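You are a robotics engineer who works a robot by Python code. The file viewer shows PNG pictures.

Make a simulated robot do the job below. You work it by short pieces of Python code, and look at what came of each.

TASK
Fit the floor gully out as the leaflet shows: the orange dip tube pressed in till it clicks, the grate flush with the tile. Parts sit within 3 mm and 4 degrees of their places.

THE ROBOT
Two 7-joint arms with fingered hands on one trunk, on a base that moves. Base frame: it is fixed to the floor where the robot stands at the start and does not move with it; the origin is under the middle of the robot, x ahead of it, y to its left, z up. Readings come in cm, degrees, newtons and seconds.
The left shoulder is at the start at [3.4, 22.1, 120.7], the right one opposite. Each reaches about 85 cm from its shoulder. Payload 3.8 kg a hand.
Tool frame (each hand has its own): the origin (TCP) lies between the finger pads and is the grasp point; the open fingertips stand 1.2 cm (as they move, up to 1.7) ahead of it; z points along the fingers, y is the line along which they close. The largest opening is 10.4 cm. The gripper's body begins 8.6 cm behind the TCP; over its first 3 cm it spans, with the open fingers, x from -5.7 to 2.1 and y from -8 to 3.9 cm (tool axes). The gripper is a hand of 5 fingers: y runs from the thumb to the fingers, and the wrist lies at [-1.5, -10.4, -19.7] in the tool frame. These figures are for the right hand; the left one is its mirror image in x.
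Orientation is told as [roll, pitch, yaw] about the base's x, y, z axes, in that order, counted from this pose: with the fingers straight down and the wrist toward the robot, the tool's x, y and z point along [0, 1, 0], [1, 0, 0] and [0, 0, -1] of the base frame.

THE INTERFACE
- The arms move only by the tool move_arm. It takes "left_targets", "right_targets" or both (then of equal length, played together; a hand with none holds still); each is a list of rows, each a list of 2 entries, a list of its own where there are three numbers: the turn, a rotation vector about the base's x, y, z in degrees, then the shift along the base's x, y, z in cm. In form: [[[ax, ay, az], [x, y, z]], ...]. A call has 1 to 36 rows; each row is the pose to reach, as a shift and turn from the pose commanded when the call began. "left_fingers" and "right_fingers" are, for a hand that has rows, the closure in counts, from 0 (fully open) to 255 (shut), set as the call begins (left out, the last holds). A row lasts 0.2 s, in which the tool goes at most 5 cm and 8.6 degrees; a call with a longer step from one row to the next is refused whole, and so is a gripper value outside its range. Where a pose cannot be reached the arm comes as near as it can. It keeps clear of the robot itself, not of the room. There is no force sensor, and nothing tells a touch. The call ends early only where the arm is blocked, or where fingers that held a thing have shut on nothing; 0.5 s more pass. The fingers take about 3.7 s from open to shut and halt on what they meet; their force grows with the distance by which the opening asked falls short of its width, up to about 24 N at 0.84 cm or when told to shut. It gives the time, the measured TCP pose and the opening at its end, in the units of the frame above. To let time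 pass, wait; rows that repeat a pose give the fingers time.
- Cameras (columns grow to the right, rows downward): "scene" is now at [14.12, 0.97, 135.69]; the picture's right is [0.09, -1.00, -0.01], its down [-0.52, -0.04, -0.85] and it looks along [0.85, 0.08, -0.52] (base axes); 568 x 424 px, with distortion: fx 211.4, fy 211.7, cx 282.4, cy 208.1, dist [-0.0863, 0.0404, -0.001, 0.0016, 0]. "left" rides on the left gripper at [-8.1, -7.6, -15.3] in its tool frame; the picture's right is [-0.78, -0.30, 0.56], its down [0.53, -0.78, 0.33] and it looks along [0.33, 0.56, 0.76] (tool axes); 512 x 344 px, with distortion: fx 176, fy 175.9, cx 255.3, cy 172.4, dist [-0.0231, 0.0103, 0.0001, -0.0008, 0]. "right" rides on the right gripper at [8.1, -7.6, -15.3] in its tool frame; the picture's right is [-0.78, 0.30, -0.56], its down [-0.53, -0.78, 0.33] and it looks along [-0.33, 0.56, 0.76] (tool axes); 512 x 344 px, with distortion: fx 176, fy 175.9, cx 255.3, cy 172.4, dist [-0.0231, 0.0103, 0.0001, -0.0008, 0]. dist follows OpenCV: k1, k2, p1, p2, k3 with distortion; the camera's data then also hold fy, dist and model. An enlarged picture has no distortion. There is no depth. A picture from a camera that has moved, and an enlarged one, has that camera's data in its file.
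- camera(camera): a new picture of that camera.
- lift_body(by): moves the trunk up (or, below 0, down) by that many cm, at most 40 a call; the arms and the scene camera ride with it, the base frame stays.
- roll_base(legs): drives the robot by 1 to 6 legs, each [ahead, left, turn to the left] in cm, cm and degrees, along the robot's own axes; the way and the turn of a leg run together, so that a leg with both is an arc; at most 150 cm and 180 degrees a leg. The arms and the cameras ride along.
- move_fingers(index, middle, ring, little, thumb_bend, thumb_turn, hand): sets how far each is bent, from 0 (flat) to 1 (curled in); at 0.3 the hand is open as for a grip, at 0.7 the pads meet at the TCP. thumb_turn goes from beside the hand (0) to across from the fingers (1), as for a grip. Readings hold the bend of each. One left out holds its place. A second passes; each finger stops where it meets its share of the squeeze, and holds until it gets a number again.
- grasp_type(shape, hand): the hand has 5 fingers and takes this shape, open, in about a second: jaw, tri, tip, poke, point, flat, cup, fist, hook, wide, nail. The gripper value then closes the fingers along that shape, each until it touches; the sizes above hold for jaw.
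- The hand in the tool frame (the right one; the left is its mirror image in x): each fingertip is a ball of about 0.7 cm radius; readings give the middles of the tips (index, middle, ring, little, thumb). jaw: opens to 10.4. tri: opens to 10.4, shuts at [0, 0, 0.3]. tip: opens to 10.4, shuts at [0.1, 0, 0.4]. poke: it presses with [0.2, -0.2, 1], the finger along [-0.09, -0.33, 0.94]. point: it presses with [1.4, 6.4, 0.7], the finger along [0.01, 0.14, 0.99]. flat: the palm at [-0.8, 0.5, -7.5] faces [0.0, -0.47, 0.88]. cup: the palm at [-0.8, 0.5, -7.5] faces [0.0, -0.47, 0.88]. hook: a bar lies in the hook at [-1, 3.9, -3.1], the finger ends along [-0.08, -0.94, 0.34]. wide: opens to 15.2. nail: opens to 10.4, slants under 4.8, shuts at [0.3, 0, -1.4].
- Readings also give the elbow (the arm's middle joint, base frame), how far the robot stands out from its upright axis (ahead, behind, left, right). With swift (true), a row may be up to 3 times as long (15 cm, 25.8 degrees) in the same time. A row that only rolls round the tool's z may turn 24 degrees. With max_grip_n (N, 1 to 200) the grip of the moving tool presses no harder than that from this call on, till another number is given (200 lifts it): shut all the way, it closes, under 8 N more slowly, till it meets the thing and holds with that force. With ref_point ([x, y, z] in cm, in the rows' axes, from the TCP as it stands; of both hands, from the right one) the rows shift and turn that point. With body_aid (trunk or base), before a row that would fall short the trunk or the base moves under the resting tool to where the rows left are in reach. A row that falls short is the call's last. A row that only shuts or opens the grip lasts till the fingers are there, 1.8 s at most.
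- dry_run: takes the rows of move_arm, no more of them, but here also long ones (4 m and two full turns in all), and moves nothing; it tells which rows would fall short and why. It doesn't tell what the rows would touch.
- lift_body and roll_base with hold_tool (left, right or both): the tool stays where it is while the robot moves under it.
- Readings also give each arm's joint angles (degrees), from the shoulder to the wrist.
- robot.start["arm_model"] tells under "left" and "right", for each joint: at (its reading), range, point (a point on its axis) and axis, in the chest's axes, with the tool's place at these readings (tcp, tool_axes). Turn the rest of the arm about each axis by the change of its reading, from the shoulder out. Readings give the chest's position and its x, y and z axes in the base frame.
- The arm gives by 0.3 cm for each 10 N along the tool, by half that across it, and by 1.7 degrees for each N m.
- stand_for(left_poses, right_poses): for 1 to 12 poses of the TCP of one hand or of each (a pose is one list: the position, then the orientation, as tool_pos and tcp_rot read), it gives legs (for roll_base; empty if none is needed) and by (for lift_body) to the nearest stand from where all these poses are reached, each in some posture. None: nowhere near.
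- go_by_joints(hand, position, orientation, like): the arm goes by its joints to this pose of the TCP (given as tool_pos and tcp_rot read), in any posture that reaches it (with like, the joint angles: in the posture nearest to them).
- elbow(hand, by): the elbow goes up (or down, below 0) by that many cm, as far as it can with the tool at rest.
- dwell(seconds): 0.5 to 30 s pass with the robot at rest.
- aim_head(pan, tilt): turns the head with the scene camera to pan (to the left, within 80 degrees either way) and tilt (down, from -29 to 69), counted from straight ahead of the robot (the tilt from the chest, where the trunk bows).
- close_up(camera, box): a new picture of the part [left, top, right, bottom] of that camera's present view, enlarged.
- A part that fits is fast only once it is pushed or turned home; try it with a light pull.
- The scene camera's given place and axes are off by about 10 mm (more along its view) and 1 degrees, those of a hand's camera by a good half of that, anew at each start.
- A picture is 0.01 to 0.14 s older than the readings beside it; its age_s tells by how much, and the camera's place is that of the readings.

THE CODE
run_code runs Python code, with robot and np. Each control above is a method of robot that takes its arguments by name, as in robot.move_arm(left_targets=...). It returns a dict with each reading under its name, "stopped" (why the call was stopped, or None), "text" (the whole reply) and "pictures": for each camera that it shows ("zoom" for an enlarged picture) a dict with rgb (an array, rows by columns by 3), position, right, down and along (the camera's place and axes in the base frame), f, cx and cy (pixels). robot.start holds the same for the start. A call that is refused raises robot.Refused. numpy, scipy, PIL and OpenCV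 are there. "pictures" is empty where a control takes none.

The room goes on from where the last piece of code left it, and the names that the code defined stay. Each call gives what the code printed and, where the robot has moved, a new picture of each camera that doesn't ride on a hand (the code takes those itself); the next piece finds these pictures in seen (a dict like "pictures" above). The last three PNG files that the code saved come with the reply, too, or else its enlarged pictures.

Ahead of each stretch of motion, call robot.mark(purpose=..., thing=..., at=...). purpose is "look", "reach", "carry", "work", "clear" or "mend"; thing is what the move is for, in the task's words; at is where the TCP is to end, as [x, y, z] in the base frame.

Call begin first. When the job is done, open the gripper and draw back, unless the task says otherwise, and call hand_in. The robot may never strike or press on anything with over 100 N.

Request:
begin()

```text
The code runs in /workdir/runs/start0.
clock: 0.0
left_tool_pos: [44.41, 22.56, 102.11]
left_tcp_rot: [-0.1, 0.0, 0.0]
left_opening: 10.35
left_shape: jaw
left_bend: [0.3, 0.3, 0.3, 0.3, 0.3, 0.97]
left_fingertips: [[-0.66, 5.8, 0.36], [1.1, 5.94, 0.41], [2.78, 5.97, -0.02], [4.33, 5.72, -1.9], [-0.06, -5.98, 0.21]]
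left_joint angles: [29.5, 47.5, -14.5, 132.4, 40.8, -99.3, 39.2]
left_elbow: [14.38, 43.27, 103.49]
right_tool_pos: [47.44, -23.85, 107.15]
right_tcp_rot: [-0.1, 0.0, 0.0]
right_opening: 10.36
right_shape: jaw
right_bend: [0.3, 0.3, 0.3, 0.3, 0.3, 0.97]
right_fingertips: [[0.55, 5.76, 0.21], [-1.08, 5.9, 0.43], [-2.82, 5.87, -0.02], [-4.29, 5.66, -1.91], [0.0, -5.91, 0.24]]
right_joint angles: [54.5, 61.6, -33.6, 124.3, -123.1, 91.2, -134.5]
right_elbow: [16.86, -46.72, 112.66]
trunk travel left (down, up): [-28.2, 17.5]
robot x, y, heading: [0.22, 0.12, 0.1]
stands out: [55.1, 31.6, 51.0, 54.9]
chest position: [-0.56, -0.06, 121.0]
chest axes: [[0.9967, 0.0, -0.0818], [0.0, 1.0, 0.0], [0.0818, 0.0, 0.9967]]
head pan, tilt: [5.3, 26.6]
at 0 s; pictures: scene
```

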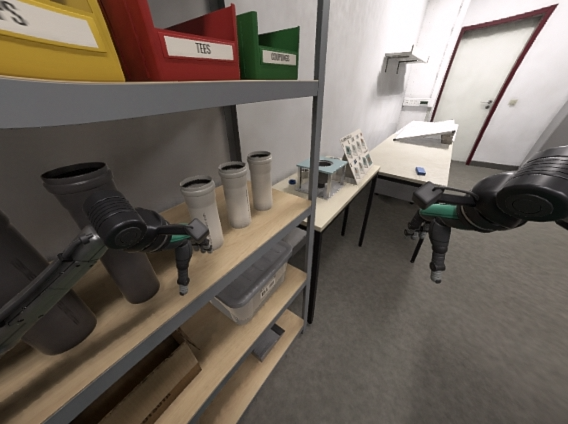

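```python
print(robot.start.keys())
print(robot.start['text'] if 'text' in robot.start else '')
r=robot.close_up(camera='scene',box=[270,110,410,230])
print(r['text'])
print({k:(v if k!='rgb' else v.shape) for k,v in r['pictures']['zoom'].items()})
print({k:(v if k!='rgb' else v.shape) for k,v in robot.start['pictures']['scene'].items()})
print(robot.start['arm_model'])
```

```text
dict_keys(['stopped', 'text', 'clock', 'left_tool_pos', 'left_tcp_rot', 'left_opening', 'left_shape', 'left_bend', 'left_fingertips', 'left_joint angles', 'left_elbow', 'right_tool_pos', 'right_tcp_rot', 'right_opening', 'right_shape', 'right_bend', 'right_fingertips', 'right_joint angles', 'right_elbow', 'trunk travel left (down, up)', 'robot x, y, heading', 'stands out', 'chest position', 'chest axes', 'head pan, tilt', 'pictures', 'arm_model'])
clock: 0.0
left_tool_pos: [44.41, 22.56, 102.11]
left_tcp_rot: [-0.1, 0.0, 0.0]
left_opening: 10.35
left_shape: jaw
left_bend: [0.3, 0.3, 0.3, 0.3, 0.3, 0.97]
left_fingertips: [[-0.66, 5.8, 0.36], [1.1, 5.94, 0.41], [2.78, 5.97, -0.02], [4.33, 5.72, -1.9], [-0.06, -5.98, 0.21]]
left_joint angles: [29.5, 47.5, -14.5, 132.4, 40.8, -99.3, 39.2]
left_elbow: [14.38, 43.27, 103.49]
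right_tool_pos: [47.44, -23.85, 107.15]
right_tcp_rot: [-0.1, 0.0, 0.0]
right_opening: 10.36
right_shape: jaw
right_bend: [0.3, 0.3, 0.3, 0.3, 0.3, 0.97]
right_fingertips: [[0.55, 5.76, 0.21], [-1.08, 5.9, 0.43], [-2.82, 5.87, -0.02], [-4.29, 5.66, -1.91], [0.0, -5.91, 0.24]]
right_joint angles: [54.5, 61.6, -33.6, 124.3, -123.1, 91.2, -134.5]
right_elbow: [16.86, -46.72, 112.66]
trunk travel left (down, up): [-28.2, 17.5]
robot x, y, heading: [0.22, 0.12, 0.1]
stands out: [55.1, 31.6, 51.0, 54.9]
chest position: [-0.56, -0.06, 121.0]
chest axes: [[0.9967, 0.0, -0.0818], [0.0, 1.0, 0.0], [0.0818, 0.0, 0.9967]]
head pan, tilt: [5.3, 26.6]
3.40 times; it has an f, cx and cy of its own
{'position': array([ 14.12,   0.97, 135.69]), 'right': array([ 0.0917, -0.9958, -0.0075]), 'down': array([-0.5169, -0.0411, -0.855 ]), 'along': array([ 0.8511,  0.0823, -0.5185]), 'f': 718.6, 'cx': 81.1, 'cy': 344.6, 'age_s': 0.032, 'rgb': (421, 568, 3)}
{'position': array([ 14.12,   0.97, 135.69]), 'right': array([ 0.0917, -0.9958, -0.0075]), 'down': array([-0.5169, -0.0411, -0.855 ]), 'along': array([ 0.8511,  0.0823, -0.5185]), 'f': 211.4, 'cx': 282.4, 'cy': 208.1, 'fy': 211.7, 'dist': array([-0.0863,  0.0404, -0.001 ,  0.0016,  0.    ]), 'model': 'radial', 'age_s': 0.032, 'rgb': (424, 568, 3)}
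{'left': {'at': [29.45, 47.49, -14.54, 132.44, 40.76, -99.28, 39.15], 'range': [[-66.0, 170.0], [-23.0, 147.0], [-147.0, 147.0], [2.0, 144.0], [-164.0, 164.0], [-115.0, 115.0], [-172.0, 172.0]], 'point': [[3.98, 15.21, 0.02], [3.98, 22.11, 0.02], [6.89, 28.57, -5.13], [16.44, 43.13, -16.23], [23.91, 37.87, -10.28], [34.28, 23.98, 3.76], [37.94, 23.98, -0.35]], 'axis': [[0.0, -1.0, 0.0], [0.8707, 0.0, 0.4918], [-0.3324, -0.7371, 0.5884], [0.1323, -0.6541, -0.7448], [-0.4649, 0.6226, -0.6294], [-0.4714, -0.7759, -0.4193], [-0.6646, -0.0001, 0.7472]], 'slides': [False, False, False, False, False, False, False], 'tcp': [46.29, 22.48, -15.05], 'tool_axes': [[-0.0005, 1.0, -0.0004], [0.9967, 0.0005, 0.0811], [0.0811, -0.0003, -0.9967]]}, 'right': {'at': [54.5, 61.59, -33.61, 124.29, -123.14, 91.24, -134.5], 'range': [[-66.0, 170.0], [-23.0, 147.0], [-147.0, 147.0], [2.0, 144.0], [-164.0, 164.0], [-115.0, 115.0], [-172.0, 172.0]], 'point': [[3.98, -15.21, 0.02], [3.98, -22.11, 0.02], [7.37, -29.82, -2.4], [17.89, -47.02, -6.87], [25.64, -41.24, -1.83], [36.99, -25.34, 8.93], [40.65, -25.34, 4.82]], 'axis': [[0.0, -1.0, 0.0], [-0.5806, 0.0, -0.8142], [0.3874, -0.8796, -0.2762], [-0.275, -0.3962, 0.876], [0.5088, 0.7131, 0.4823], [-0.5327, 0.7009, -0.4743], [0.665, 0.0001, -0.7468]], 'slides': [False, False, False, False, False, False, False], 'tcp': [49.01, -23.84, -9.88], 'tool_axes': [[0.0, 1.0, 0.0001], [0.9967, 0.0, 0.0817], [0.0817, 0.0001, -0.9967]]}}
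at 0 s; pictures: 002_zoom.png
```

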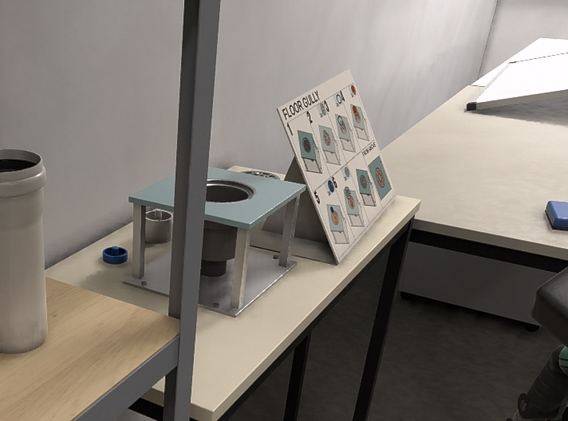

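```python
import cv2
from PIL import Image
from scipy.spatial.transform import Rotation as Rot
np.set_printoptions(precision=2,suppress=True)
def ray(p,u,v):
    if 'dist' in p:
        K=np.array([[p['f'],0,p['cx']],[0,p.get('fy',p['f']),p['cy']],[0,0,1.]])
        x,y=cv2.undistortPoints(np.array([[[u,v]]],float),K,np.array(p['dist'],float))[0,0]
    else:
        x,y=(u-p['cx'])/p['f'],(v-p['cy'])/p['f']
    d=np.array(p['right'])*x+np.array(p['down'])*y+np.array(p['along'])
    return np.array(p['position'],float),d/np.linalg.norm(d)
def onz(p,u,v,z):
    o,d=ray(p,u,v); return o+d*(z-o[2])/d[2]
def proj(p,P):
    P=np.atleast_2d(np.array(P,float))-p['position']
    c=np.stack([P@p['right'],P@p['down'],P@p['along']],1)
    K=np.array([[p['f'],0,p['cx']],[0,p.get('fy',p['f']),p['cy']],[0,0,1.]])
    return cv2.projectPoints(c,np.zeros(3),np.zeros(3),K,np.array(p.get('dist',np.zeros(5)),float))[0][:,0]
def tri(obs):
    A=np.zeros((3,3));b=np.zeros(3);R=[]
    for p,u,v in obs:
        o,d=ray(p,u,v);M=np.eye(3)-np.outer(d,d);A+=M;b+=M@o;R.append((o,M))
    X=np.linalg.solve(A,b)
    return X,[round(float(np.linalg.norm(M@(X-o))),2) for o,M in R]
def save(p,name,s=1):
    im=Image.fromarray(p['rgb'] if isinstance(p,dict) else p)
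    if s!=1: im=im.resize((int(im.width*s),int(im.height*s)),Image.LANCZOS)
    im.save(name)
def zoom(cam,box):
    return robot.close_up(camera=cam,box=[int(b) for b in box])['pictures']['zoom']
s0=robot.start['pictures']['scene']; z0=r['pictures']['zoom']
z1=zoom('scene',[325,122,405,190]); save(z1,'a.png',2)
save(s0,'b.png',2)
for n,(u,v) in dict(shelf_foot=(304,334),table_leg=(311,323),tleg2=(360,246),tleg3=(343,236),t4=(414,261)).items(): print(n,onz(s0,u,v,0))
for z in (72,75,80,85):
  print(z,[onz(z0,u,v,z) for u,v in [(213,412),(421,199),(232,167),(46,270),(237,317),(296,264)]])
```

```text
shelf_foot [84.92 -5.14  0.  ]
table_leg [92.61 -9.68  0.  ]
tleg2 [172.85 -58.23   0.  ]
tleg3 [187.15 -44.09   0.  ]
t4 [ 155.71 -102.41    0.  ]
72 [array([101.09, -10.1 ,  72.  ]), array([196.57, -68.49,  72.  ]), array([220.  , -23.09,  72.  ]), array([147.66,  21.03,  72.  ]), array([130.56, -16.3 ,  72.  ]), array([154.51, -30.65,  72.  ])]
75 [array([97.  , -9.58, 75.  ]), array([187.97, -65.21,  75.  ]), array([210.31, -21.96,  75.  ]), array([141.37,  20.08,  75.  ]), array([125.07, -15.49,  75.  ]), array([147.9 , -29.16,  75.  ])]
80 [array([90.17, -8.71, 80.  ]), array([173.65, -59.76,  80.  ]), array([194.14, -20.07,  80.  ]), array([130.89,  18.51,  80.  ]), array([115.93, -14.13,  80.  ]), array([136.88, -26.67,  80.  ])]
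85 [array([83.34, -7.84, 85.  ]), array([159.33, -54.31,  85.  ]), array([177.98, -18.18,  85.  ]), array([120.4 ,  16.93,  85.  ]), array([106.79, -12.78,  85.  ]), array([125.86, -24.19,  85.  ])]
at 0 s; pictures: a.png, b.png
```

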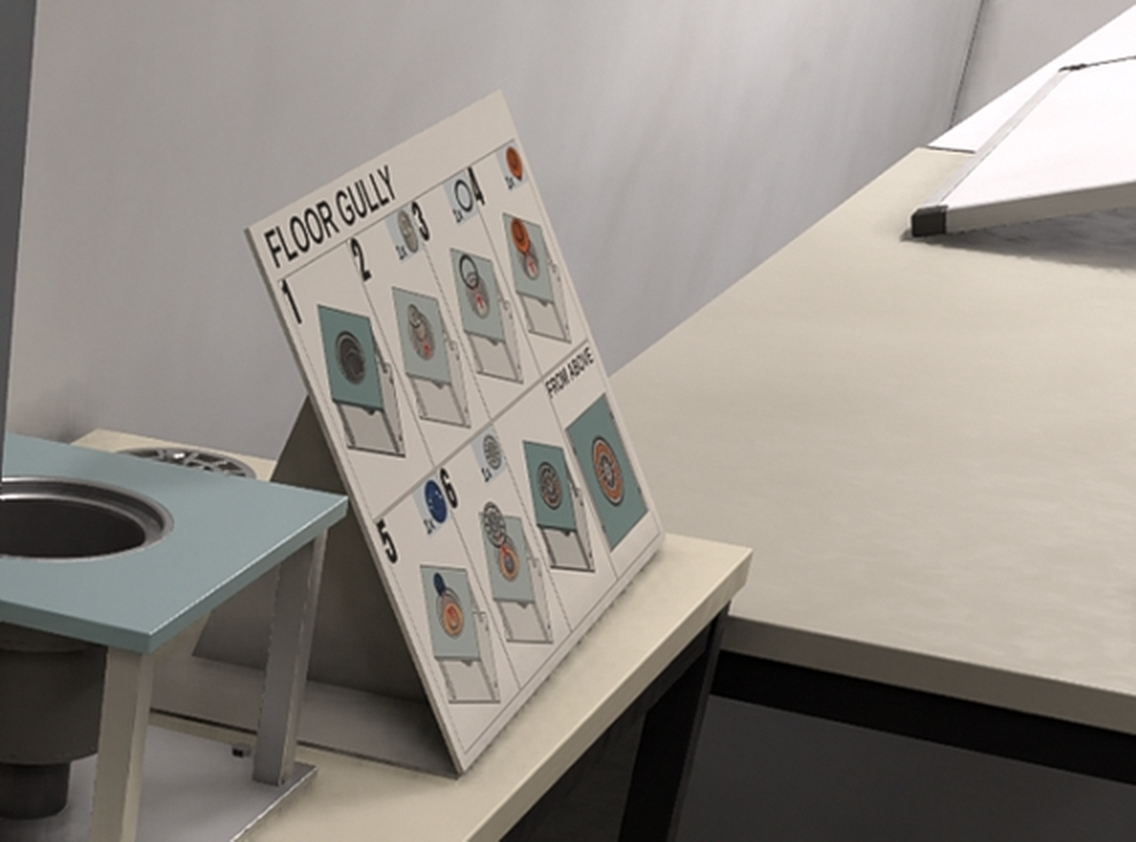

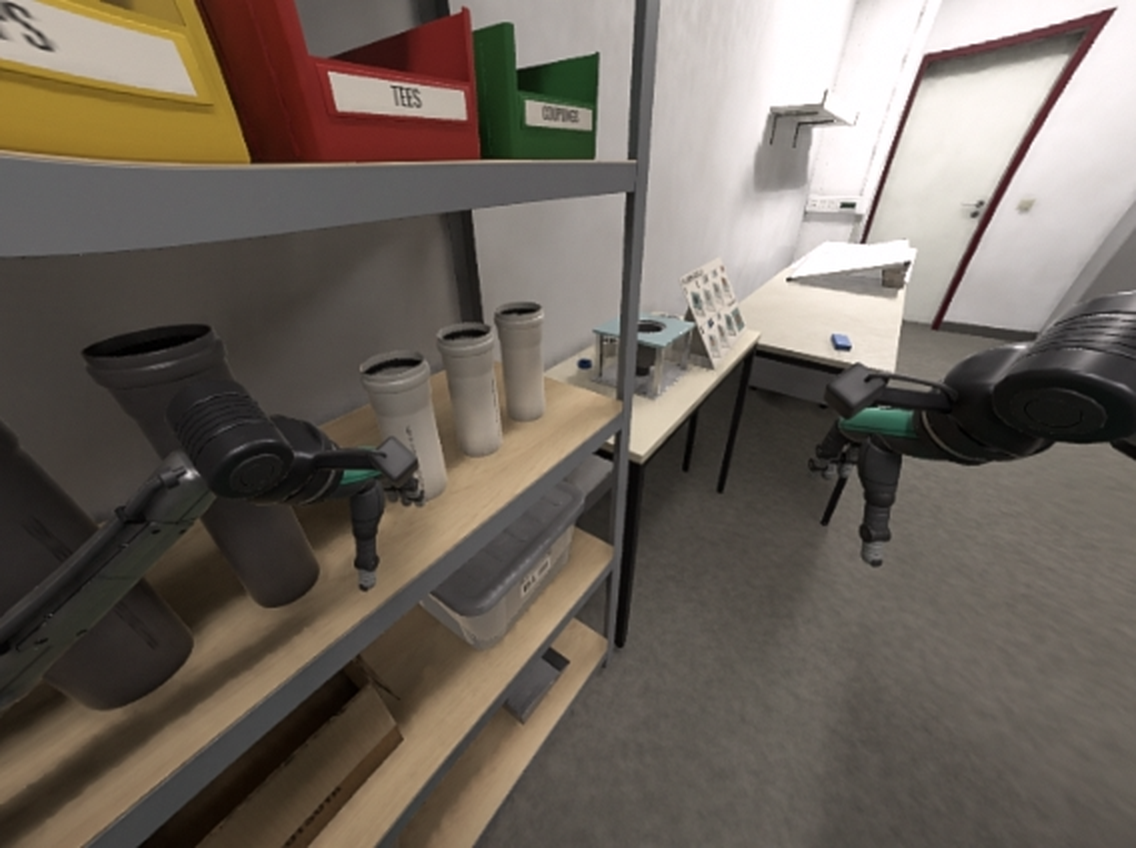

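```python
robot.mark(purpose='look',thing='floor on the way to the floor gully',at=[47.4,-23.9,107.2])
r=robot.aim_head(pan=-65,tilt=35)
print(r['text'])
pl=robot.camera(camera='left')['pictures']['left']; pr=robot.camera(camera='right')['pictures']['right']
save(pl,'a.png',1.5); save(pr,'b.png',1.5)
```

```text
clock: 1.8
left_tool_pos: [44.41, 22.56, 102.11]
left_tcp_rot: [-0.1, 0.0, 0.0]
left_opening: 10.35
left_shape: jaw
left_bend: [0.3, 0.3, 0.3, 0.3, 0.3, 0.97]
left_fingertips: [[-0.66, 5.8, 0.36], [1.1, 5.94, 0.41], [2.78, 5.97, -0.02], [4.33, 5.72, -1.9], [-0.06, -5.98, 0.21]]
left_joint angles: [29.5, 47.5, -14.5, 132.4, 40.8, -99.3, 39.2]
left_elbow: [14.34, 43.16, 103.54]
right_tool_pos: [47.44, -23.85, 107.15]
right_tcp_rot: [-0.1, 0.0, 0.0]
right_opening: 10.36
right_shape: jaw
right_bend: [0.3, 0.3, 0.3, 0.3, 0.3, 0.97]
right_fingertips: [[0.55, 5.76, 0.21], [-1.08, 5.9, 0.43], [-2.82, 5.87, -0.02], [-4.29, 5.66, -1.91], [0.0, -5.91, 0.24]]
right_joint angles: [54.5, 61.6, -33.6, 124.3, -123.1, 91.2, -134.5]
right_elbow: [16.86, -46.72, 112.66]
trunk travel left (down, up): [-28.2, 17.5]
robot x, y, heading: [0.22, 0.12, 0.1]
stands out: [55.1, 31.6, 51.0, 54.9]
chest position: [-0.56, -0.06, 121.0]
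chest axes: [[0.9967, 0.0, -0.0818], [0.0, 1.0, 0.0], [0.0818, 0.0, 0.9967]]
head pan, tilt: [-65.0, 35.1]
at 2 s; pictures: scene, a.png, b.png
```

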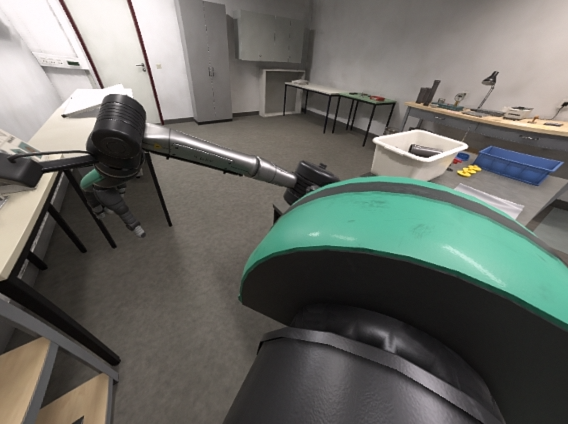

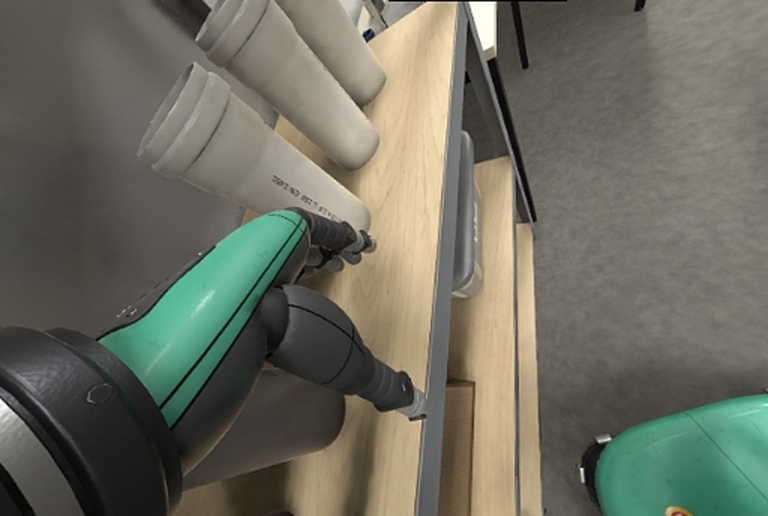

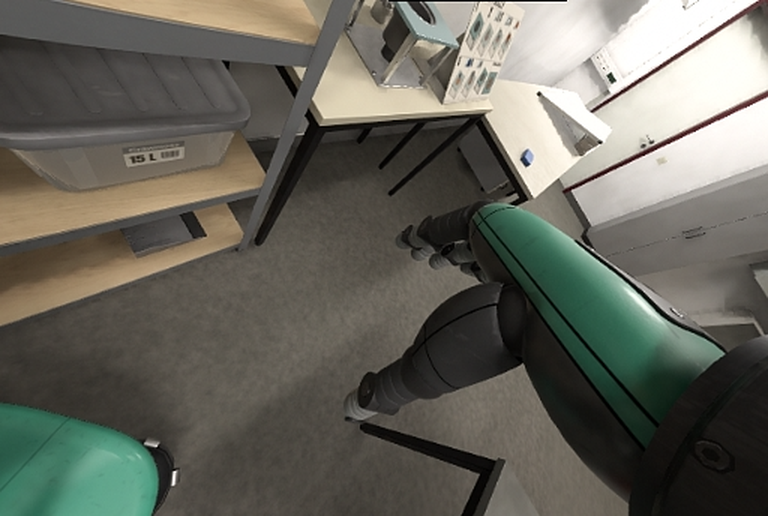

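```python
s1=seen['scene']
print('grey foot',onz(pr,360/1.5,427/1.5,0))
for z in (70,75,80,85,90): print(z,onz(pr,503/1.5,460/1.5,z),onz(pr,541/1.5,515/1.5,z),onz(pr,487/1.5,515/1.5,z),onz(s1,274,205,z),onz(s1,567,181,z),onz(s1,522,226,z),onz(s1,372,170,z))
print('table corner',tri([(z0,213,412),(pr,322/1.5,118/1.5)]), tri([(z0,421,199),(pr,494/1.5,109/1.5)]))
print('tile corner',tri([(z0,306,186),(pr,459/1.5,42/1.5)]),tri([(z0,249,224),(pr,416/1.5,33/1.5)]))
print('2nd table corner',tri([(s0,448,186),(pr,531/1.5,197/1.5)]), onz(s1,170,226,0))
z=zoom('scene',[250,100,568,340]); save(z,'a.png',1.5)
z=zoom('right',[220,0,360,95]); save(z,'b.png',2)
```

```text
grey foot [ 43.49 -88.71  -0.  ]
70 [ 46.17 -91.78  70.  ] [  37.79 -108.77   70.  ] [ 34.36 -86.61  70.  ] [ 44.74 -89.11  70.  ] [-137.58 -234.25   70.  ] [ -79.8  -140.99   70.  ] [   2.59 -164.57   70.  ]
75 [ 45.57 -84.52  75.  ] [ 37.99 -99.89  75.  ] [ 34.89 -79.84  75.  ] [ 41.89 -82.92  75.  ] [-126.34 -216.85   75.  ] [ -73.03 -130.79   75.  ] [   2.99 -152.55   75.  ]
80 [ 44.98 -77.26  80.  ] [ 38.2 -91.   80. ] [ 35.43 -73.07  80.  ] [ 39.03 -76.74  80.  ] [-115.1  -199.44   80.  ] [ -66.26 -120.6    80.  ] [   3.39 -140.53   80.  ]
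85 [ 44.38 -69.99  85.  ] [ 38.4  -82.12  85.  ] [ 35.96 -66.3   85.  ] [ 36.17 -70.55  85.  ] [-103.87 -182.04   85.  ] [ -59.49 -110.4    85.  ] [   3.8  -128.51   85.  ]
90 [ 43.79 -62.73  90.  ] [ 38.61 -73.23  90.  ] [ 36.49 -59.53  90.  ] [ 33.31 -64.37  90.  ] [ -92.63 -164.63   90.  ] [ -52.72 -100.21   90.  ] [   4.2  -116.49   90.  ]
table corner (array([90.27, -8.46, 81.31]), [1.13, 1.13]) (array([138.77, -46.86,  92.63]), [0.59, 0.59])
tile corner (array([116.34, -22.19, 102.41]), [1.0, 1.0]) (array([110.01, -13.73,  99.08]), [1.06, 1.06])
2nd table corner (array([ 72.97, -40.85, 109.36]), [1.37, 1.37]) [152.56 -97.37   0.  ]
at 2 s; pictures: a.png, b.png
```

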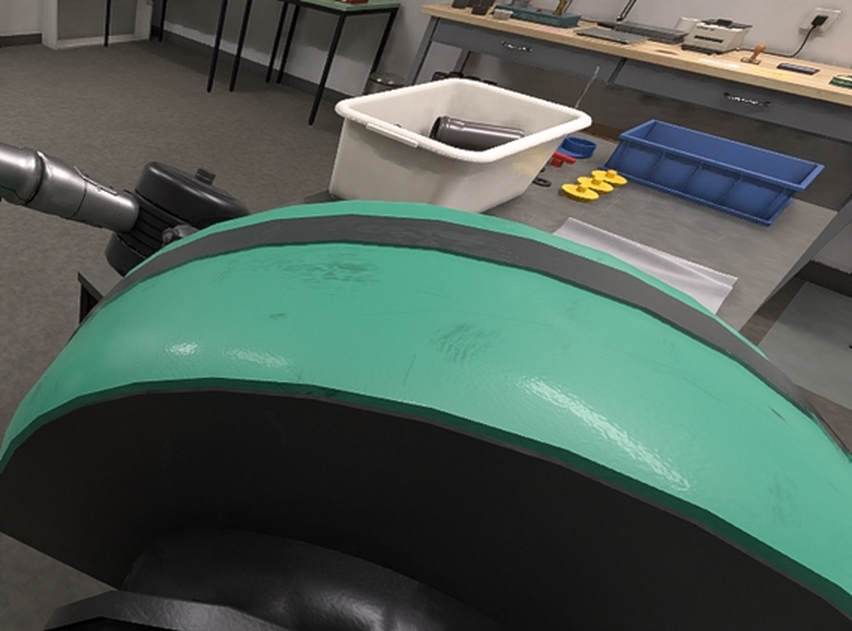

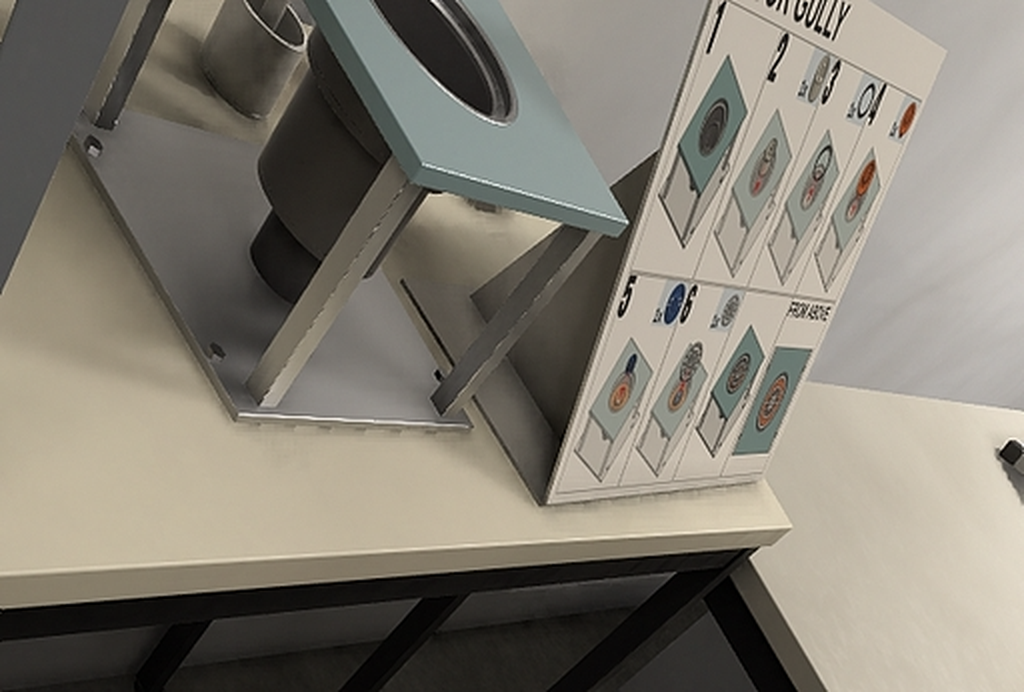

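```python
U=np.array([0.853,-0.522,0]);N=np.array([0.522,0.853,0])
for zz in (5,10,20): print(zz,onz(pl,579/1.5,470/1.5,zz),onz(pl,603/1.5,436/1.5,zz),onz(pr,179/1.5,475/1.5,zz),onz(pr,152/1.5,440/1.5,zz),onz(pl,760/1.5,396/1.5,zz))
AM=robot.start['arm_model']
def fk(hand,q,rd):
    m=AM[hand];R=np.eye(3);t=np.zeros(3);pts=[]
    for i in range(7):
        p=np.array(m['point'][i]);a=np.array(m['axis'][i])
        pts.append(R@p+t)
        Ri=Rot.from_rotvec(a/np.linalg.norm(a)*np.radians(q[i]-m['at'][i])).as_matrix()
        t=R@(p-Ri@p)+t;R=R@Ri
    C=np.array(rd['chest axes']).T;c=np.array(rd['chest position'])
    return C@(R@np.array(m['tcp'])+t)+c, C@R@np.array(m['tool_axes']).T, np.array([C@p+c for p in pts])
R0=np.array([[0,1,0],[1,0,0],[0,0,-1.]]).T
def rpy2R(rpy): return Rot.from_euler('xyz',rpy,degrees=True).as_matrix()@R0
def R2rpy(R): return Rot.from_matrix(R@R0.T).as_euler('xyz',degrees=True)
from scipy.optimize import least_squares
def ik(hand,P,R,rd,q0,ez=None):
    rg=np.array(AM[hand]['range'])
    def f(q):
        p,Rr,pts=fk(hand,q,rd)
        e=[*(p-P),*(np.degrees(Rot.from_matrix(Rr@R.T).as_rotvec())*.5),*((q-q0)*0.001)]
        if ez is not None: e.append(0.02*(pts[3][2]-ez))
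        return e
    s=least_squares(f,np.clip(q0,rg[:,0]+.1,rg[:,1]-.1),bounds=(rg[:,0],rg[:,1]))
    return s.x,np.linalg.norm(s.fun[:6]),fk(hand,s.x,rd)[2][3]
rd=r
print(fk('left',rd['left_joint angles'],rd))
for P in ([44.4,22.6,102.1],[40,10,102],[40,15,95],[45,5,102]):
  for ez in (None,80): print(P,ez,ik('left',np.array(P),R0,rd,np.array(rd['left_joint angles']),ez))
# shelf front edge
for a in [(s0,310,203),(s0,150,345),(s0,60,408)]: print(a[1:],[ (zz,round(onz(*a,zz)@N,1),round(onz(*a,zz)@U,1)) for zz in (85,88,91,94)])
for a in [(pl,457/1.5,5/1.5),(pl,440/1.5,250/1.5),(pl,415/1.5,500/1.5)]: print(a[1:],[ (zz,round(onz(*a,zz)@N,1),round(onz(*a,zz)@U,1)) for zz in (85,88,91,94)])
```

```text
5 [13.47 28.64  5.  ] [19.29 17.66  5.  ] [ 14.45 -29.42   5.  ] [ 20.51 -17.29   5.  ] [ 18.88 -17.89   5.  ]
10 [14.5  28.01 10.  ] [20.07 17.52 10.  ] [ 15.54 -28.84  10.  ] [ 21.34 -17.22  10.  ] [ 19.67 -16.45  10.  ]
20 [16.57 26.75 20.  ] [21.62 17.24 20.  ] [ 17.71 -27.67  20.  ] [ 22.99 -17.09  20.  ] [ 21.26 -13.57  20.  ]
(array([ 44.37,  22.45, 102.25]), array([[-0.,  1., -0.],
       [ 1.,  0., -0.],
       [-0., -0., -1.]]), array([[  3.41,  15.15, 120.69],
       [  3.41,  22.05, 120.69],
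       [  5.89,  28.51, 115.33],
       [ 14.51,  43.07, 103.49],
       [ 22.44,  37.82, 108.82],
       [ 33.93,  23.95, 121.98],
       [ 37.24,  23.95, 117.58]]))
[44.4, 22.6, 102.1] None (array([ 29.03,  47.74, -14.24, 132.34,  40.83, -98.84,  38.92]), np.float64(4.3497413705200824e-06), array([ 14.33,  43.17, 103.49]))
[44.4, 22.6, 102.1] 80 (array([  24.27,    3.69,    2.85,  132.35,    4.82, -115.  ,    0.42]), np.float64(0.0034895881807090433), array([15.95, 24.07, 94.24]))
[40, 10, 102] None (array([  40.18,   30.37,  -36.77,  137.43,   25.34, -114.6 ,   52.54]), np.float64(0.00017738603796954854), array([ 20.48,  35.28, 100.83]))
[40, 10, 102] 80 (array([  39.27,   29.4 ,  -35.99,  137.45,   24.25, -115.  ,   51.38]), np.float64(0.02525571549151521), array([ 20.3 ,  34.87, 100.4 ]))
[40, 15, 95] None (array([ 22.35,  42.37, -29.9 , 139.14,  22.94, -97.59,  49.22]), np.float64(0.00011643193358038075), array([12.69, 40.64, 99.97]))
[40, 15, 95] 80 (array([   6.  ,    2.47,  -12.64,  139.15,   -5.52, -103.67,   10.41]), np.float64(0.000813251361482453), array([ 6.96, 22.66, 91.57]))
[45, 5, 102] None (array([  47.51,   20.42,  -42.66,  123.21,   20.47, -112.1 ,   51.24]), np.float64(0.0001897161572023857), array([ 24.08,  30.36, 101.59]))
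[45, 5, 102] 80 (array([  38.27,    9.23,  -34.13,  123.23,    6.28, -115.  ,   37.48]), np.float64(0.04136726706660032), array([21.53, 25.09, 97.82]))
(310, 203) [(85, np.float64(50.6), np.float64(89.9)), (88, np.float64(48.1), np.float64(85.3)), (91, np.float64(45.6), np.float64(80.6)), (94, np.float64(43.1), np.float64(76.0))]
(150, 345) [(85, np.float64(46.9), np.float64(11.7)), (88, np.float64(44.6), np.float64(11.7)), (91, np.float64(42.3), np.float64(11.7)), (94, np.float64(40.0), np.float64(11.7))]
(60, 408) [(85, np.float64(49.3), np.float64(-2.1)), (88, np.float64(46.9), np.float64(-1.3)), (91, np.float64(44.5), np.float64(-0.5)), (94, np.float64(42.0), np.float64(0.3))]
(304.6666666666667, 3.3333333333333335) [(85, np.float64(47.3), np.float64(92.1)), (88, np.float64(45.9), np.float64(85.8)), (91, np.float64(44.4), np.float64(79.4)), (94, np.float64(42.9), np.float64(73.1))]
(293.3333333333333, 166.66666666666666) [(85, np.float64(46.2), np.float64(37.3)), (88, np.float64(44.9), np.float64(36.0)), (91, np.float64(43.5), np.float64(34.8)), (94, np.float64(42.1), np.float64(33.5))]
(276.6666666666667, 333.3333333333333) [(85, np.float64(46.3), np.float64(8.0)), (88, np.float64(45.0), np.float64(9.5)), (91, np.float64(43.6), np.float64(10.9)), (94, np.float64(42.2), np.float64(12.4))]
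at 2 s; pictures: none, as the robot has not moved
```

```python
def leg(cur,tgt):
    th=np.radians(tgt[2]-cur[2]);h=np.radians(cur[2])
    d=np.array(tgt[:2])-np.array(cur[:2]);d=np.array([[np.cos(h),np.sin(h)],[-np.sin(h),np.cos(h)]])@d
    if abs(th)>1e-4:
        V=np.array([[np.sin(th),-(1-np.cos(th))],[1-np.cos(th),np.sin(th)]])/th; d=np.linalg.solve(V,d)
    return [float(d[0]),float(d[1]),float(tgt[2]-cur[2])]
HD=58.5
U=np.array([np.sin(np.radians(HD)),-np.cos(np.radians(HD)),0]);N=np.array([np.cos(np.radians(HD)),np.sin(np.radians(HD)),0]);Z=np.array([0,0,1.])
RM=np.stack([U,N,Z],1)
def W(u,n=None,z=0): return RM@(np.array(u,float) if n is None else np.array([u,n,z],float))
def L(P): return np.array(P,float)@RM
def brief(r):
    print('t',r['clock'],'stopped',r['stopped'],'base',r['robot x, y, heading'],L([*r['robot x, y, heading'][:2],0]),'out',r['stands out'])
    for h in ('left','right'): print(h,L(r[h+'_tool_pos']),r[h+'_tcp_rot'],'open',r[h+'_opening'],'q',r[h+'_joint angles'])
robot.mark(purpose='reach',thing='floor gully on the table',at=list(W(96,36,117)))
r=robot.elbow(hand='left',by=-7); brief(r)
a=[*W(6,-7)[:2],HD-90]; b=[*W(100,-8)[:2],HD-90]
if r['stands out'][2]<43:
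    r=robot.roll_base(legs=[leg(r['robot x, y, heading'],a),leg(a,b)]); brief(r)
```

```text
t 2.8 stopped stopped (left hand): the arm was blocked; the commanded pose is now the measured one base [0.22, 0.11, 0.1] [0.13 0.21 0.  ] out [55.1, 31.6, 48.7, 55.0]
left [ 25.88  42.52 102.35] [0.3, -0.3, 0.2] open 10.35 q [27.4, 41.4, -10.7, 132.5, 36.4, -102.9, 34.3]
right [ 53.02   4.43 106.97] [0.0, 0.0, 0.0] open 10.36 q [54.5, 61.6, -33.6, 124.2, -123.2, 91.2, -134.5]
at 3 s; pictures: scene
```

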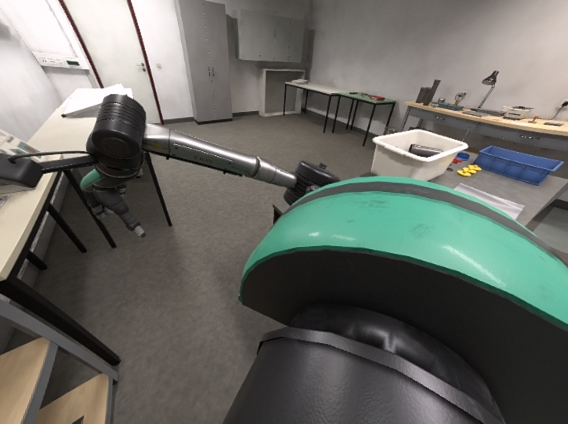

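```python
print(r['text'])
pl2=robot.camera(camera='left')['pictures']['left']; save(pl2,'a.png',1.5)
```

```text
clock: 2.8
left_tool_pos: [44.28, 22.73, 102.35]
left_tcp_rot: [0.3, -0.3, 0.2]
left_opening: 10.35
left_shape: jaw
left_bend: [0.3, 0.3, 0.3, 0.3, 0.3, 0.97]
left_fingertips: [[-0.66, 5.8, 0.36], [1.1, 5.94, 0.41], [2.78, 5.97, -0.02], [4.33, 5.72, -1.9], [-0.06, -5.98, 0.21]]
left_joint angles: [27.4, 41.4, -10.7, 132.5, 36.4, -102.9, 34.3]
left_elbow: [14.43, 40.94, 101.23]
left hand out of reach, approached as far as the arm can: row 1
right_tool_pos: [47.52, -23.92, 106.97]
right_tcp_rot: [0.0, 0.0, 0.0]
right_opening: 10.36
right_shape: jaw
right_bend: [0.3, 0.3, 0.3, 0.3, 0.3, 0.97]
right_fingertips: [[0.55, 5.76, 0.21], [-1.08, 5.9, 0.43], [-2.82, 5.87, -0.02], [-4.29, 5.66, -1.91], [0.0, -5.91, 0.24]]
right_joint angles: [54.5, 61.6, -33.6, 124.2, -123.2, 91.2, -134.5]
right_elbow: [16.86, -46.72, 112.66]
trunk travel left (down, up): [-28.2, 17.5]
robot x, y, heading: [0.22, 0.11, 0.1]
stands out: [55.1, 31.6, 48.7, 55.0]
chest position: [-0.65, -0.15, 121.01]
chest axes: [[0.9966, 0.0, -0.0819], [0.0001, 1.0, 0.001], [0.0819, -0.001, 0.9966]]
head pan, tilt: [-65.0, 35.1]
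stopped (left hand): the arm was blocked; the commanded pose is now the measured one
at 3 s; pictures: a.png
```

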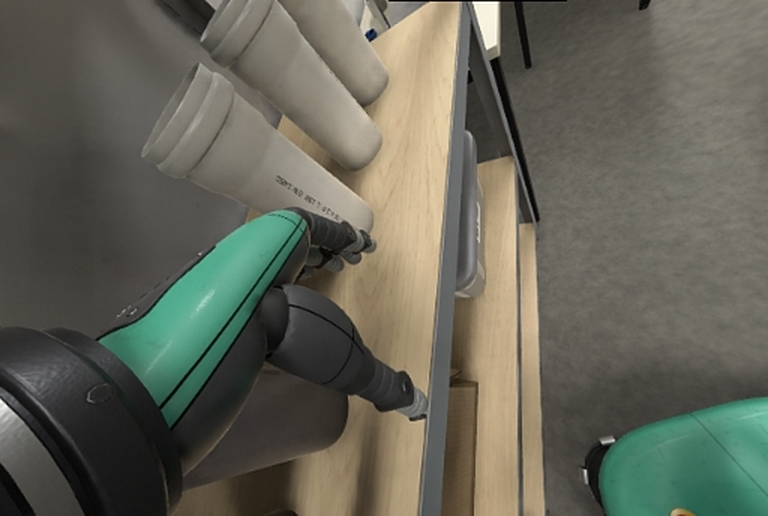

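```python
robot.mark(purpose='mend',thing='left elbow off the shelf',at=r['left_tool_pos'])
r=robot.elbow(hand='left',by=1.5); brief(r); print(r['chest axes'],r['left_elbow'])
if not r['stopped']:
    robot.mark(purpose='reach',thing='floor gully on the table',at=list(W(50,13,102)))
    a=[*W(5,-10)[:2],HD-90]
    r=robot.roll_base(legs=[leg(r['robot x, y, heading'],a)]); brief(r)
    r=robot.aim_head(pan=0,tilt=38)
pl=robot.camera(camera='left')['pictures']['left']; pr=robot.camera(camera='right')['pictures']['right']
save(pl,'a.png',1.5); save(pr,'b.png',1.5)
```

```text
t 3.7 stopped None base [0.22, 0.12, 0.1] [0.12 0.22 0.  ] out [55.1, 31.6, 49.8, 54.9]
left [ 25.85  42.49 102.31] [0.2, -0.2, 0.2] open 10.35 q [28.1, 44.2, -12.3, 132.5, 38.4, -101.3, 36.5]
right [ 52.93   4.45 107.08] [-0.1, 0.0, 0.0] open 10.36 q [54.5, 61.6, -33.6, 124.2, -123.2, 91.2, -134.5]
[[0.9967, 0.0001, -0.0816], [0.0, 1.0, 0.0003], [0.0816, -0.0003, 0.9967]] [14.64, 42.05, 102.27]
t 6.3 stopped None base [-1.36, -11.18, -31.5] [  4.68 -10.24   0.  ] out [55.1, 37.1, 49.9, 54.8]
left [ 49.17  12.83 102.38] [0.1, -0.1, -31.2] open 10.35 q [28.1, 44.3, -12.2, 132.4, 38.4, -101.2, 36.4]
right [ 52.45 -33.78 107.14] [0.1, 0.0, -31.4] open 10.36 q [54.5, 61.6, -33.7, 124.2, -123.2, 91.2, -134.5]
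at 8 s; pictures: scene, a.png, b.png
```

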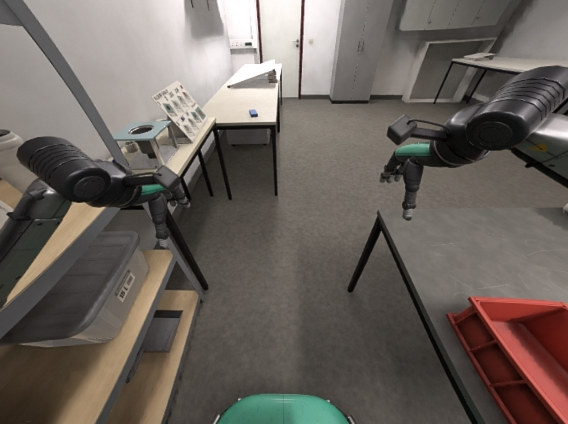

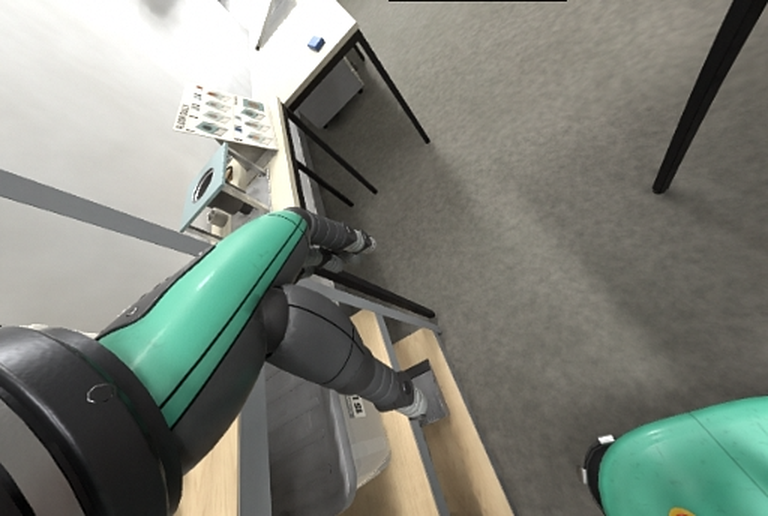

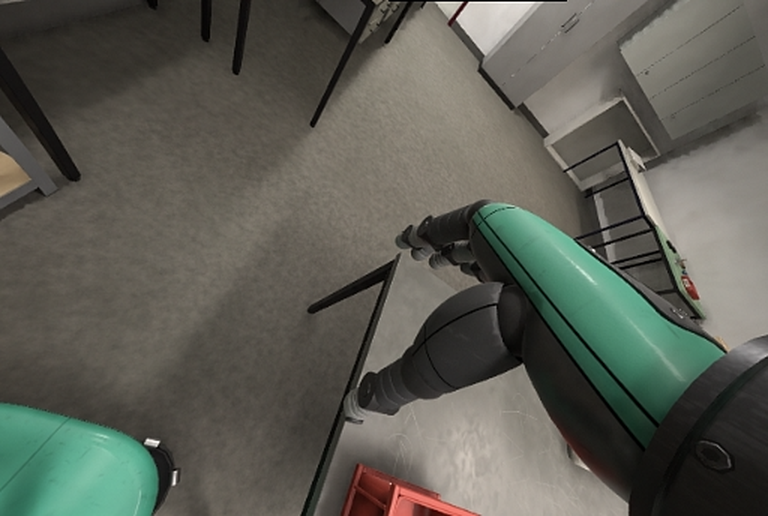

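```python
s2=seen['scene']
print(L(onz(s2,350,292,0)),L(onz(s2,378,211,73)),L(onz(s2,480,420,73)),L(onz(s2,203,302,0)),L(onz(s2,276,195,0)),L(onz(s2,230,199,0)))
X=tri([(z0,421,199),(s2,215.5,118.5),(pl,278/1.5,97/1.5)]);print(L(X[0]),X[1])
robot.mark(purpose='reach',thing='floor gully on the table',at=list(W(96,32,117)))
r=robot.elbow(hand='left',by=-4); brief(r)
if not r['stopped']:
    b=[*W(105,-9)[:2],HD-90]
    r=robot.roll_base(legs=[leg(r['robot x, y, heading'],b)]); brief(r)
if not r['stopped']:
    r=robot.lift_body(by=13); brief(r)
if not r['stopped']:
    b=[*W(120,-12)[:2],HD]
    r=robot.roll_base(legs=[leg(r['robot x, y, heading'],b)]); brief(r)
```

```text
[ 81.48 -54.91   0.  ] [ 82.3  -50.71  73.  ] [ 20.13 -50.41  73.  ] [74.53 40.87  0.  ] [182.82  -3.88   0.  ] [176.71  41.39   0.  ]
[169.29  38.49  81.84] [1.49, 1.46, 1.81]
t 8.9 stopped None base [-1.36, -11.17, -31.5] [  4.68 -10.23   0.  ] out [55.1, 37.1, 44.4, 54.9]
left [ 49.19  12.71 102.26] [0.2, -0.1, -31.3] open 10.35 q [25.4, 31.7, -6.5, 132.4, 29.4, -107.7, 26.5]
right [ 52.4  -34.01 107.07] [0.1, 0.0, -31.4] open 10.36 q [54.4, 61.6, -33.7, 124.2, -123.2, 91.2, -134.5]
t 16.8 stopped None base [83.95, -62.0, -31.4] [103.97  -9.     0.  ] out [55.1, 37.1, 44.5, 54.9]
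left [148.33  13.9  102.36] [0.3, -0.1, -31.3] open 10.35 q [25.5, 31.8, -6.6, 132.4, 29.4, -107.7, 26.6]
right [151.54 -32.63 107.06] [0.1, 0.0, -31.5] open 10.36 q [54.5, 61.6, -33.7, 124.2, -123.2, 91.2, -134.5]
t 19.0 stopped None base [83.94, -61.99, -31.4] [103.96  -9.     0.  ] out [55.1, 37.1, 44.9, 55.0]
left [148.2   14.01 115.22] [0.3, -0.1, -31.3] open 10.35 q [23.7, 32.8, -9.2, 127.8, 29.5, -104.5, 26.9]
right [151.31 -32.63 119.96] [0.1, 0.0, -31.5] open 10.36 q [60.2, 63.4, -46.2, 119.7, -121.4, 85.5, -133.4]
t 23.4 stopped None base [95.94, -72.64, 58.3] [119.76 -11.81   0.  ] out [55.1, 36.7, 44.9, 54.9]
left [ 97.26  32.6  115.39] [0.1, 0.0, 58.6] open 10.35 q [23.8, 32.8, -9.2, 127.8, 29.6, -104.6, 26.9]
right [143.85  35.74 120.13] [-0.1, 0.1, 58.4] open 10.36 q [60.4, 63.3, -46.2, 119.7, -121.3, 85.7, -133.5]
at 23 s; pictures: scene
```

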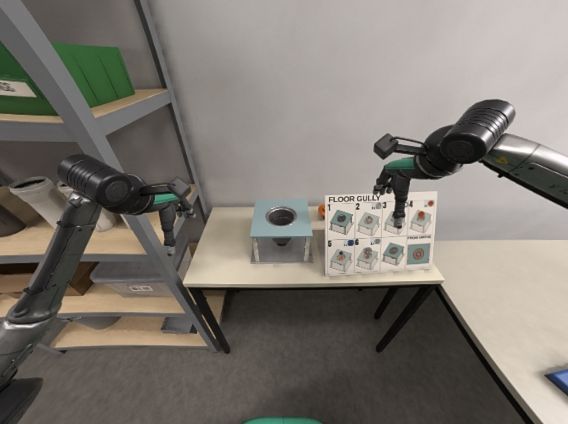

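```python
s3=seen['scene']
za=zoom('scene',[320,190,440,280]); save(za,'a.png',2)
zb=zoom('scene',[235,190,335,270]); save(zb,'b.png',2)
pl=robot.camera(camera='left')['pictures']['left']; pr=robot.camera(camera='right')['pictures']['right']
save(np.vstack([pl['rgb'],pr['rgb']]),'c.png',1.5)
```

```text
at 23 s; pictures: a.png, b.png, c.png
```

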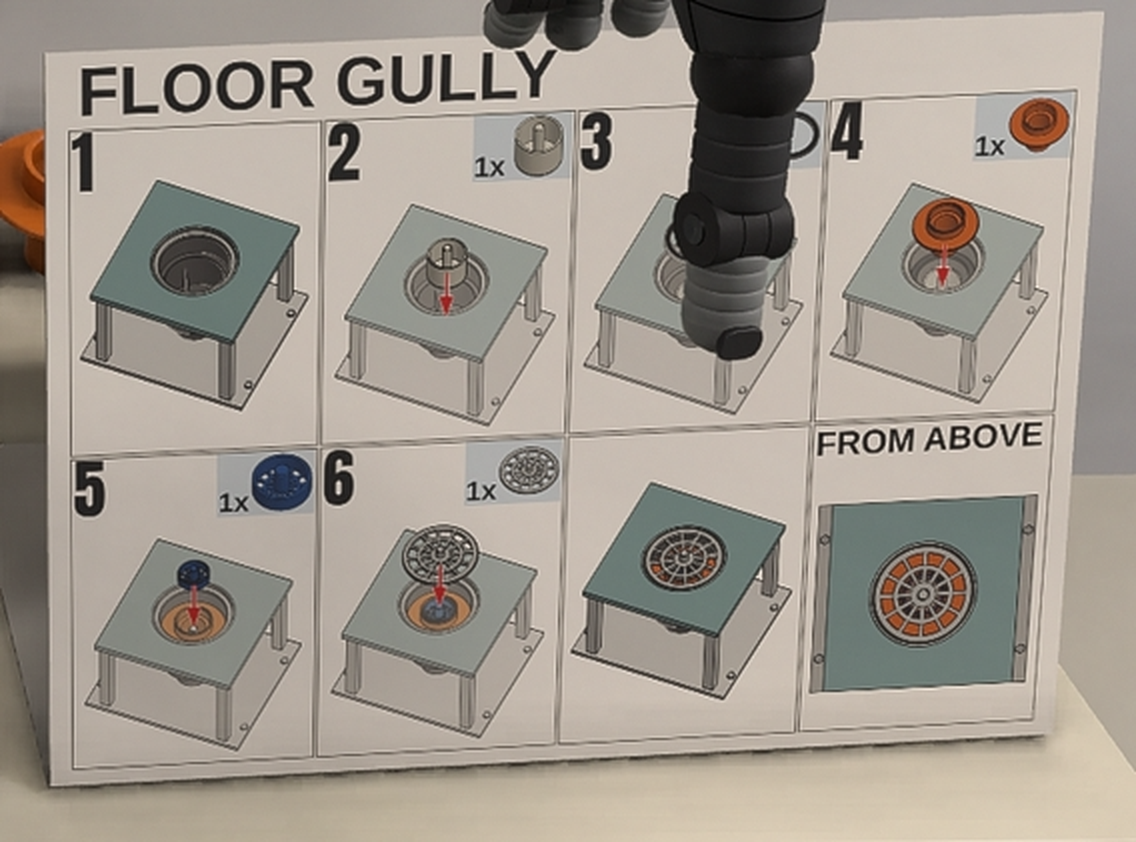

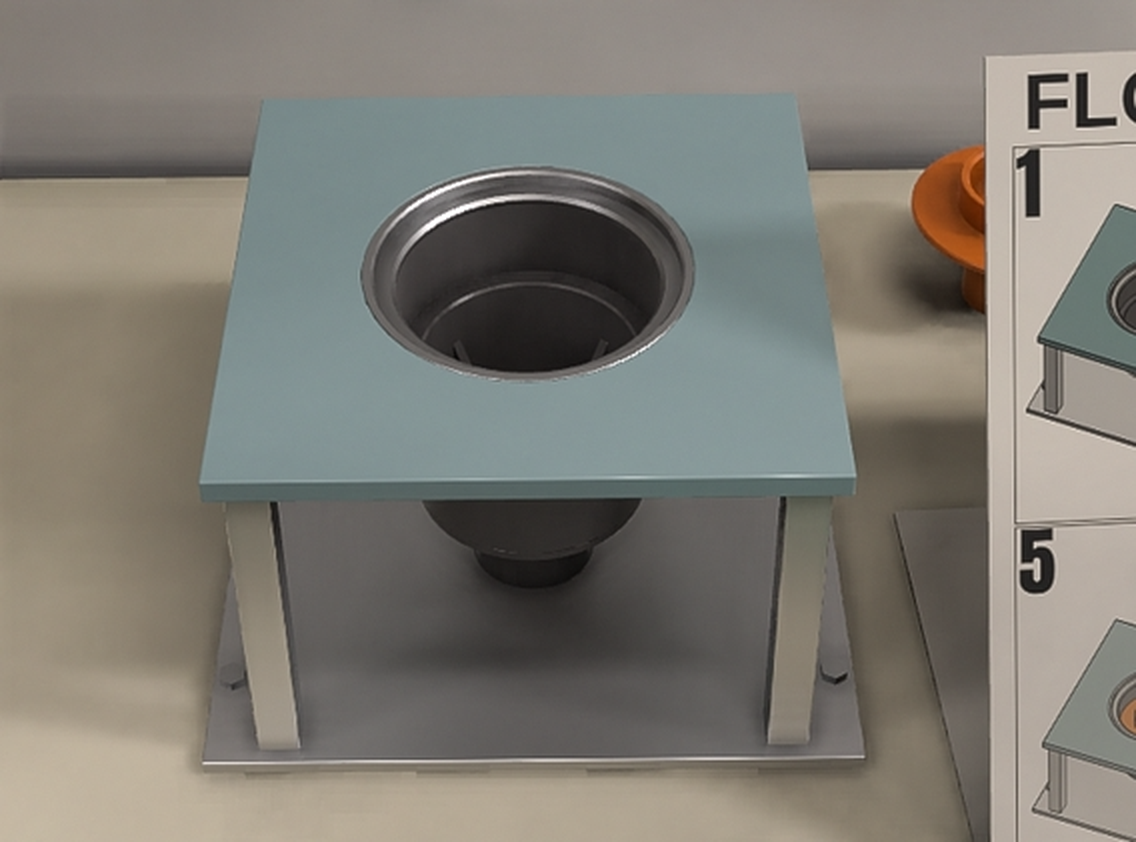

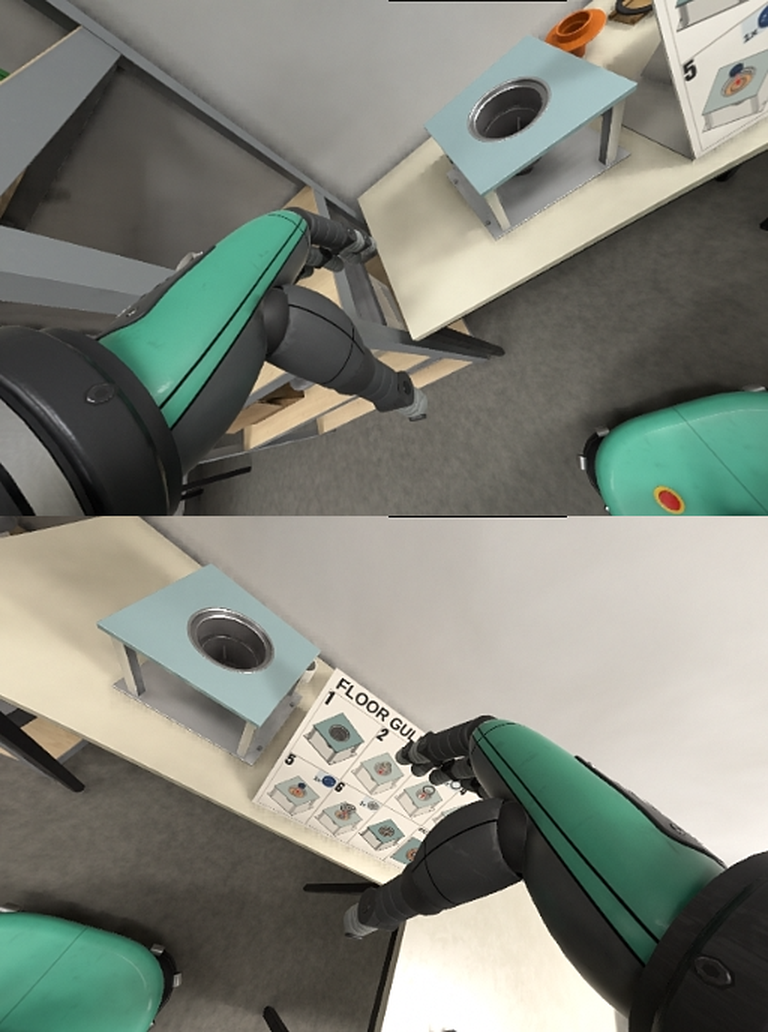

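```python
ims=[zoom('scene',b)['rgb'] for b in ([352,200,384,232],[404,198,436,230],[326,236,358,268],[352,235,384,267])]
print([i.shape for i in ims])
ims=[cv2.resize(i,(560,560),interpolation=cv2.INTER_CUBIC) for i in ims]
save(np.vstack([np.hstack(ims[:2]),np.hstack(ims[2:])]),'a.png')
zl=zoom('left',[355,0,455,67]); save(zl,'b.png',2)
zr=zoom('right',[230,150,320,230]); save(zr,'c.png',2)
C={'FL':[(zb,201/2,484/2),(pl,483/1.5,193/1.5),(pr,97/1.5,(623-516)/1.5)],
'FR':[(zb,856/2,476/2),(pl,637/1.5,83/1.5),(pr,260/1.5,(727-516)/1.5)],
'BR':[(zb,796/2,94/2),(pl,527/1.5,36/1.5),(pr,319/1.5,(654-516)/1.5)],
'BL':[(zb,263/2,100/2),(pl,424/1.5,125/1.5),(pr,208/1.5,(565-516)/1.5)],
'bFL':[(zb,203/2,764/2),(pl,497/1.5,239/1.5),(pr,111/1.5,(686-516)/1.5)],
'bFR':[(zb,866/2,757/2),(pl,631/1.5,154/1.5),(pr,253/1.5,(765-516)/1.5)],
'leafTL':[(zb,985/2,56/2),(pr,335/1.5,(669-516)/1.5)],
'leafBL':[(za,51/2,786/2),(pr,253/1.5,(802-516)/1.5),(pl,694/1.5,159/1.5)],
'tabFL':[(s3,183,284),(pl,414/1.5,338/1.5)]}
for k,o in C.items():
    X=tri(o);print(k,L(X[0]),X[1])
pl3,pr3,zb3,za3,zl3=pl,pr,zb,za,zl
```

```text
[(421, 568, 3), (421, 568, 3), (421, 568, 3), (421, 568, 3)]
FL [108.87  49.96  95.85] [0.87, 0.22, 0.98]
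FR [130.75  50.79  95.08] [0.72, 0.31, 0.57]
BR [130.63  73.24  94.6 ] [0.75, 0.15, 0.61]
BL [108.55  71.49  95.82] [0.95, 0.16, 0.94]
bFL [107.38  49.88  80.88] [0.77, 0.2, 0.95]
bFR [132.4   51.03  79.57] [0.68, 0.29, 0.87]
leafTL [135.17  60.72 105.18] [0.7, 0.7]
leafBL [136.33  44.67  79.36] [0.62, 0.57, 0.36]
tabFL [82.38 41.55 77.33] [0.19, 0.19]
at 23 s; pictures: a.png, b.png, c.png
```

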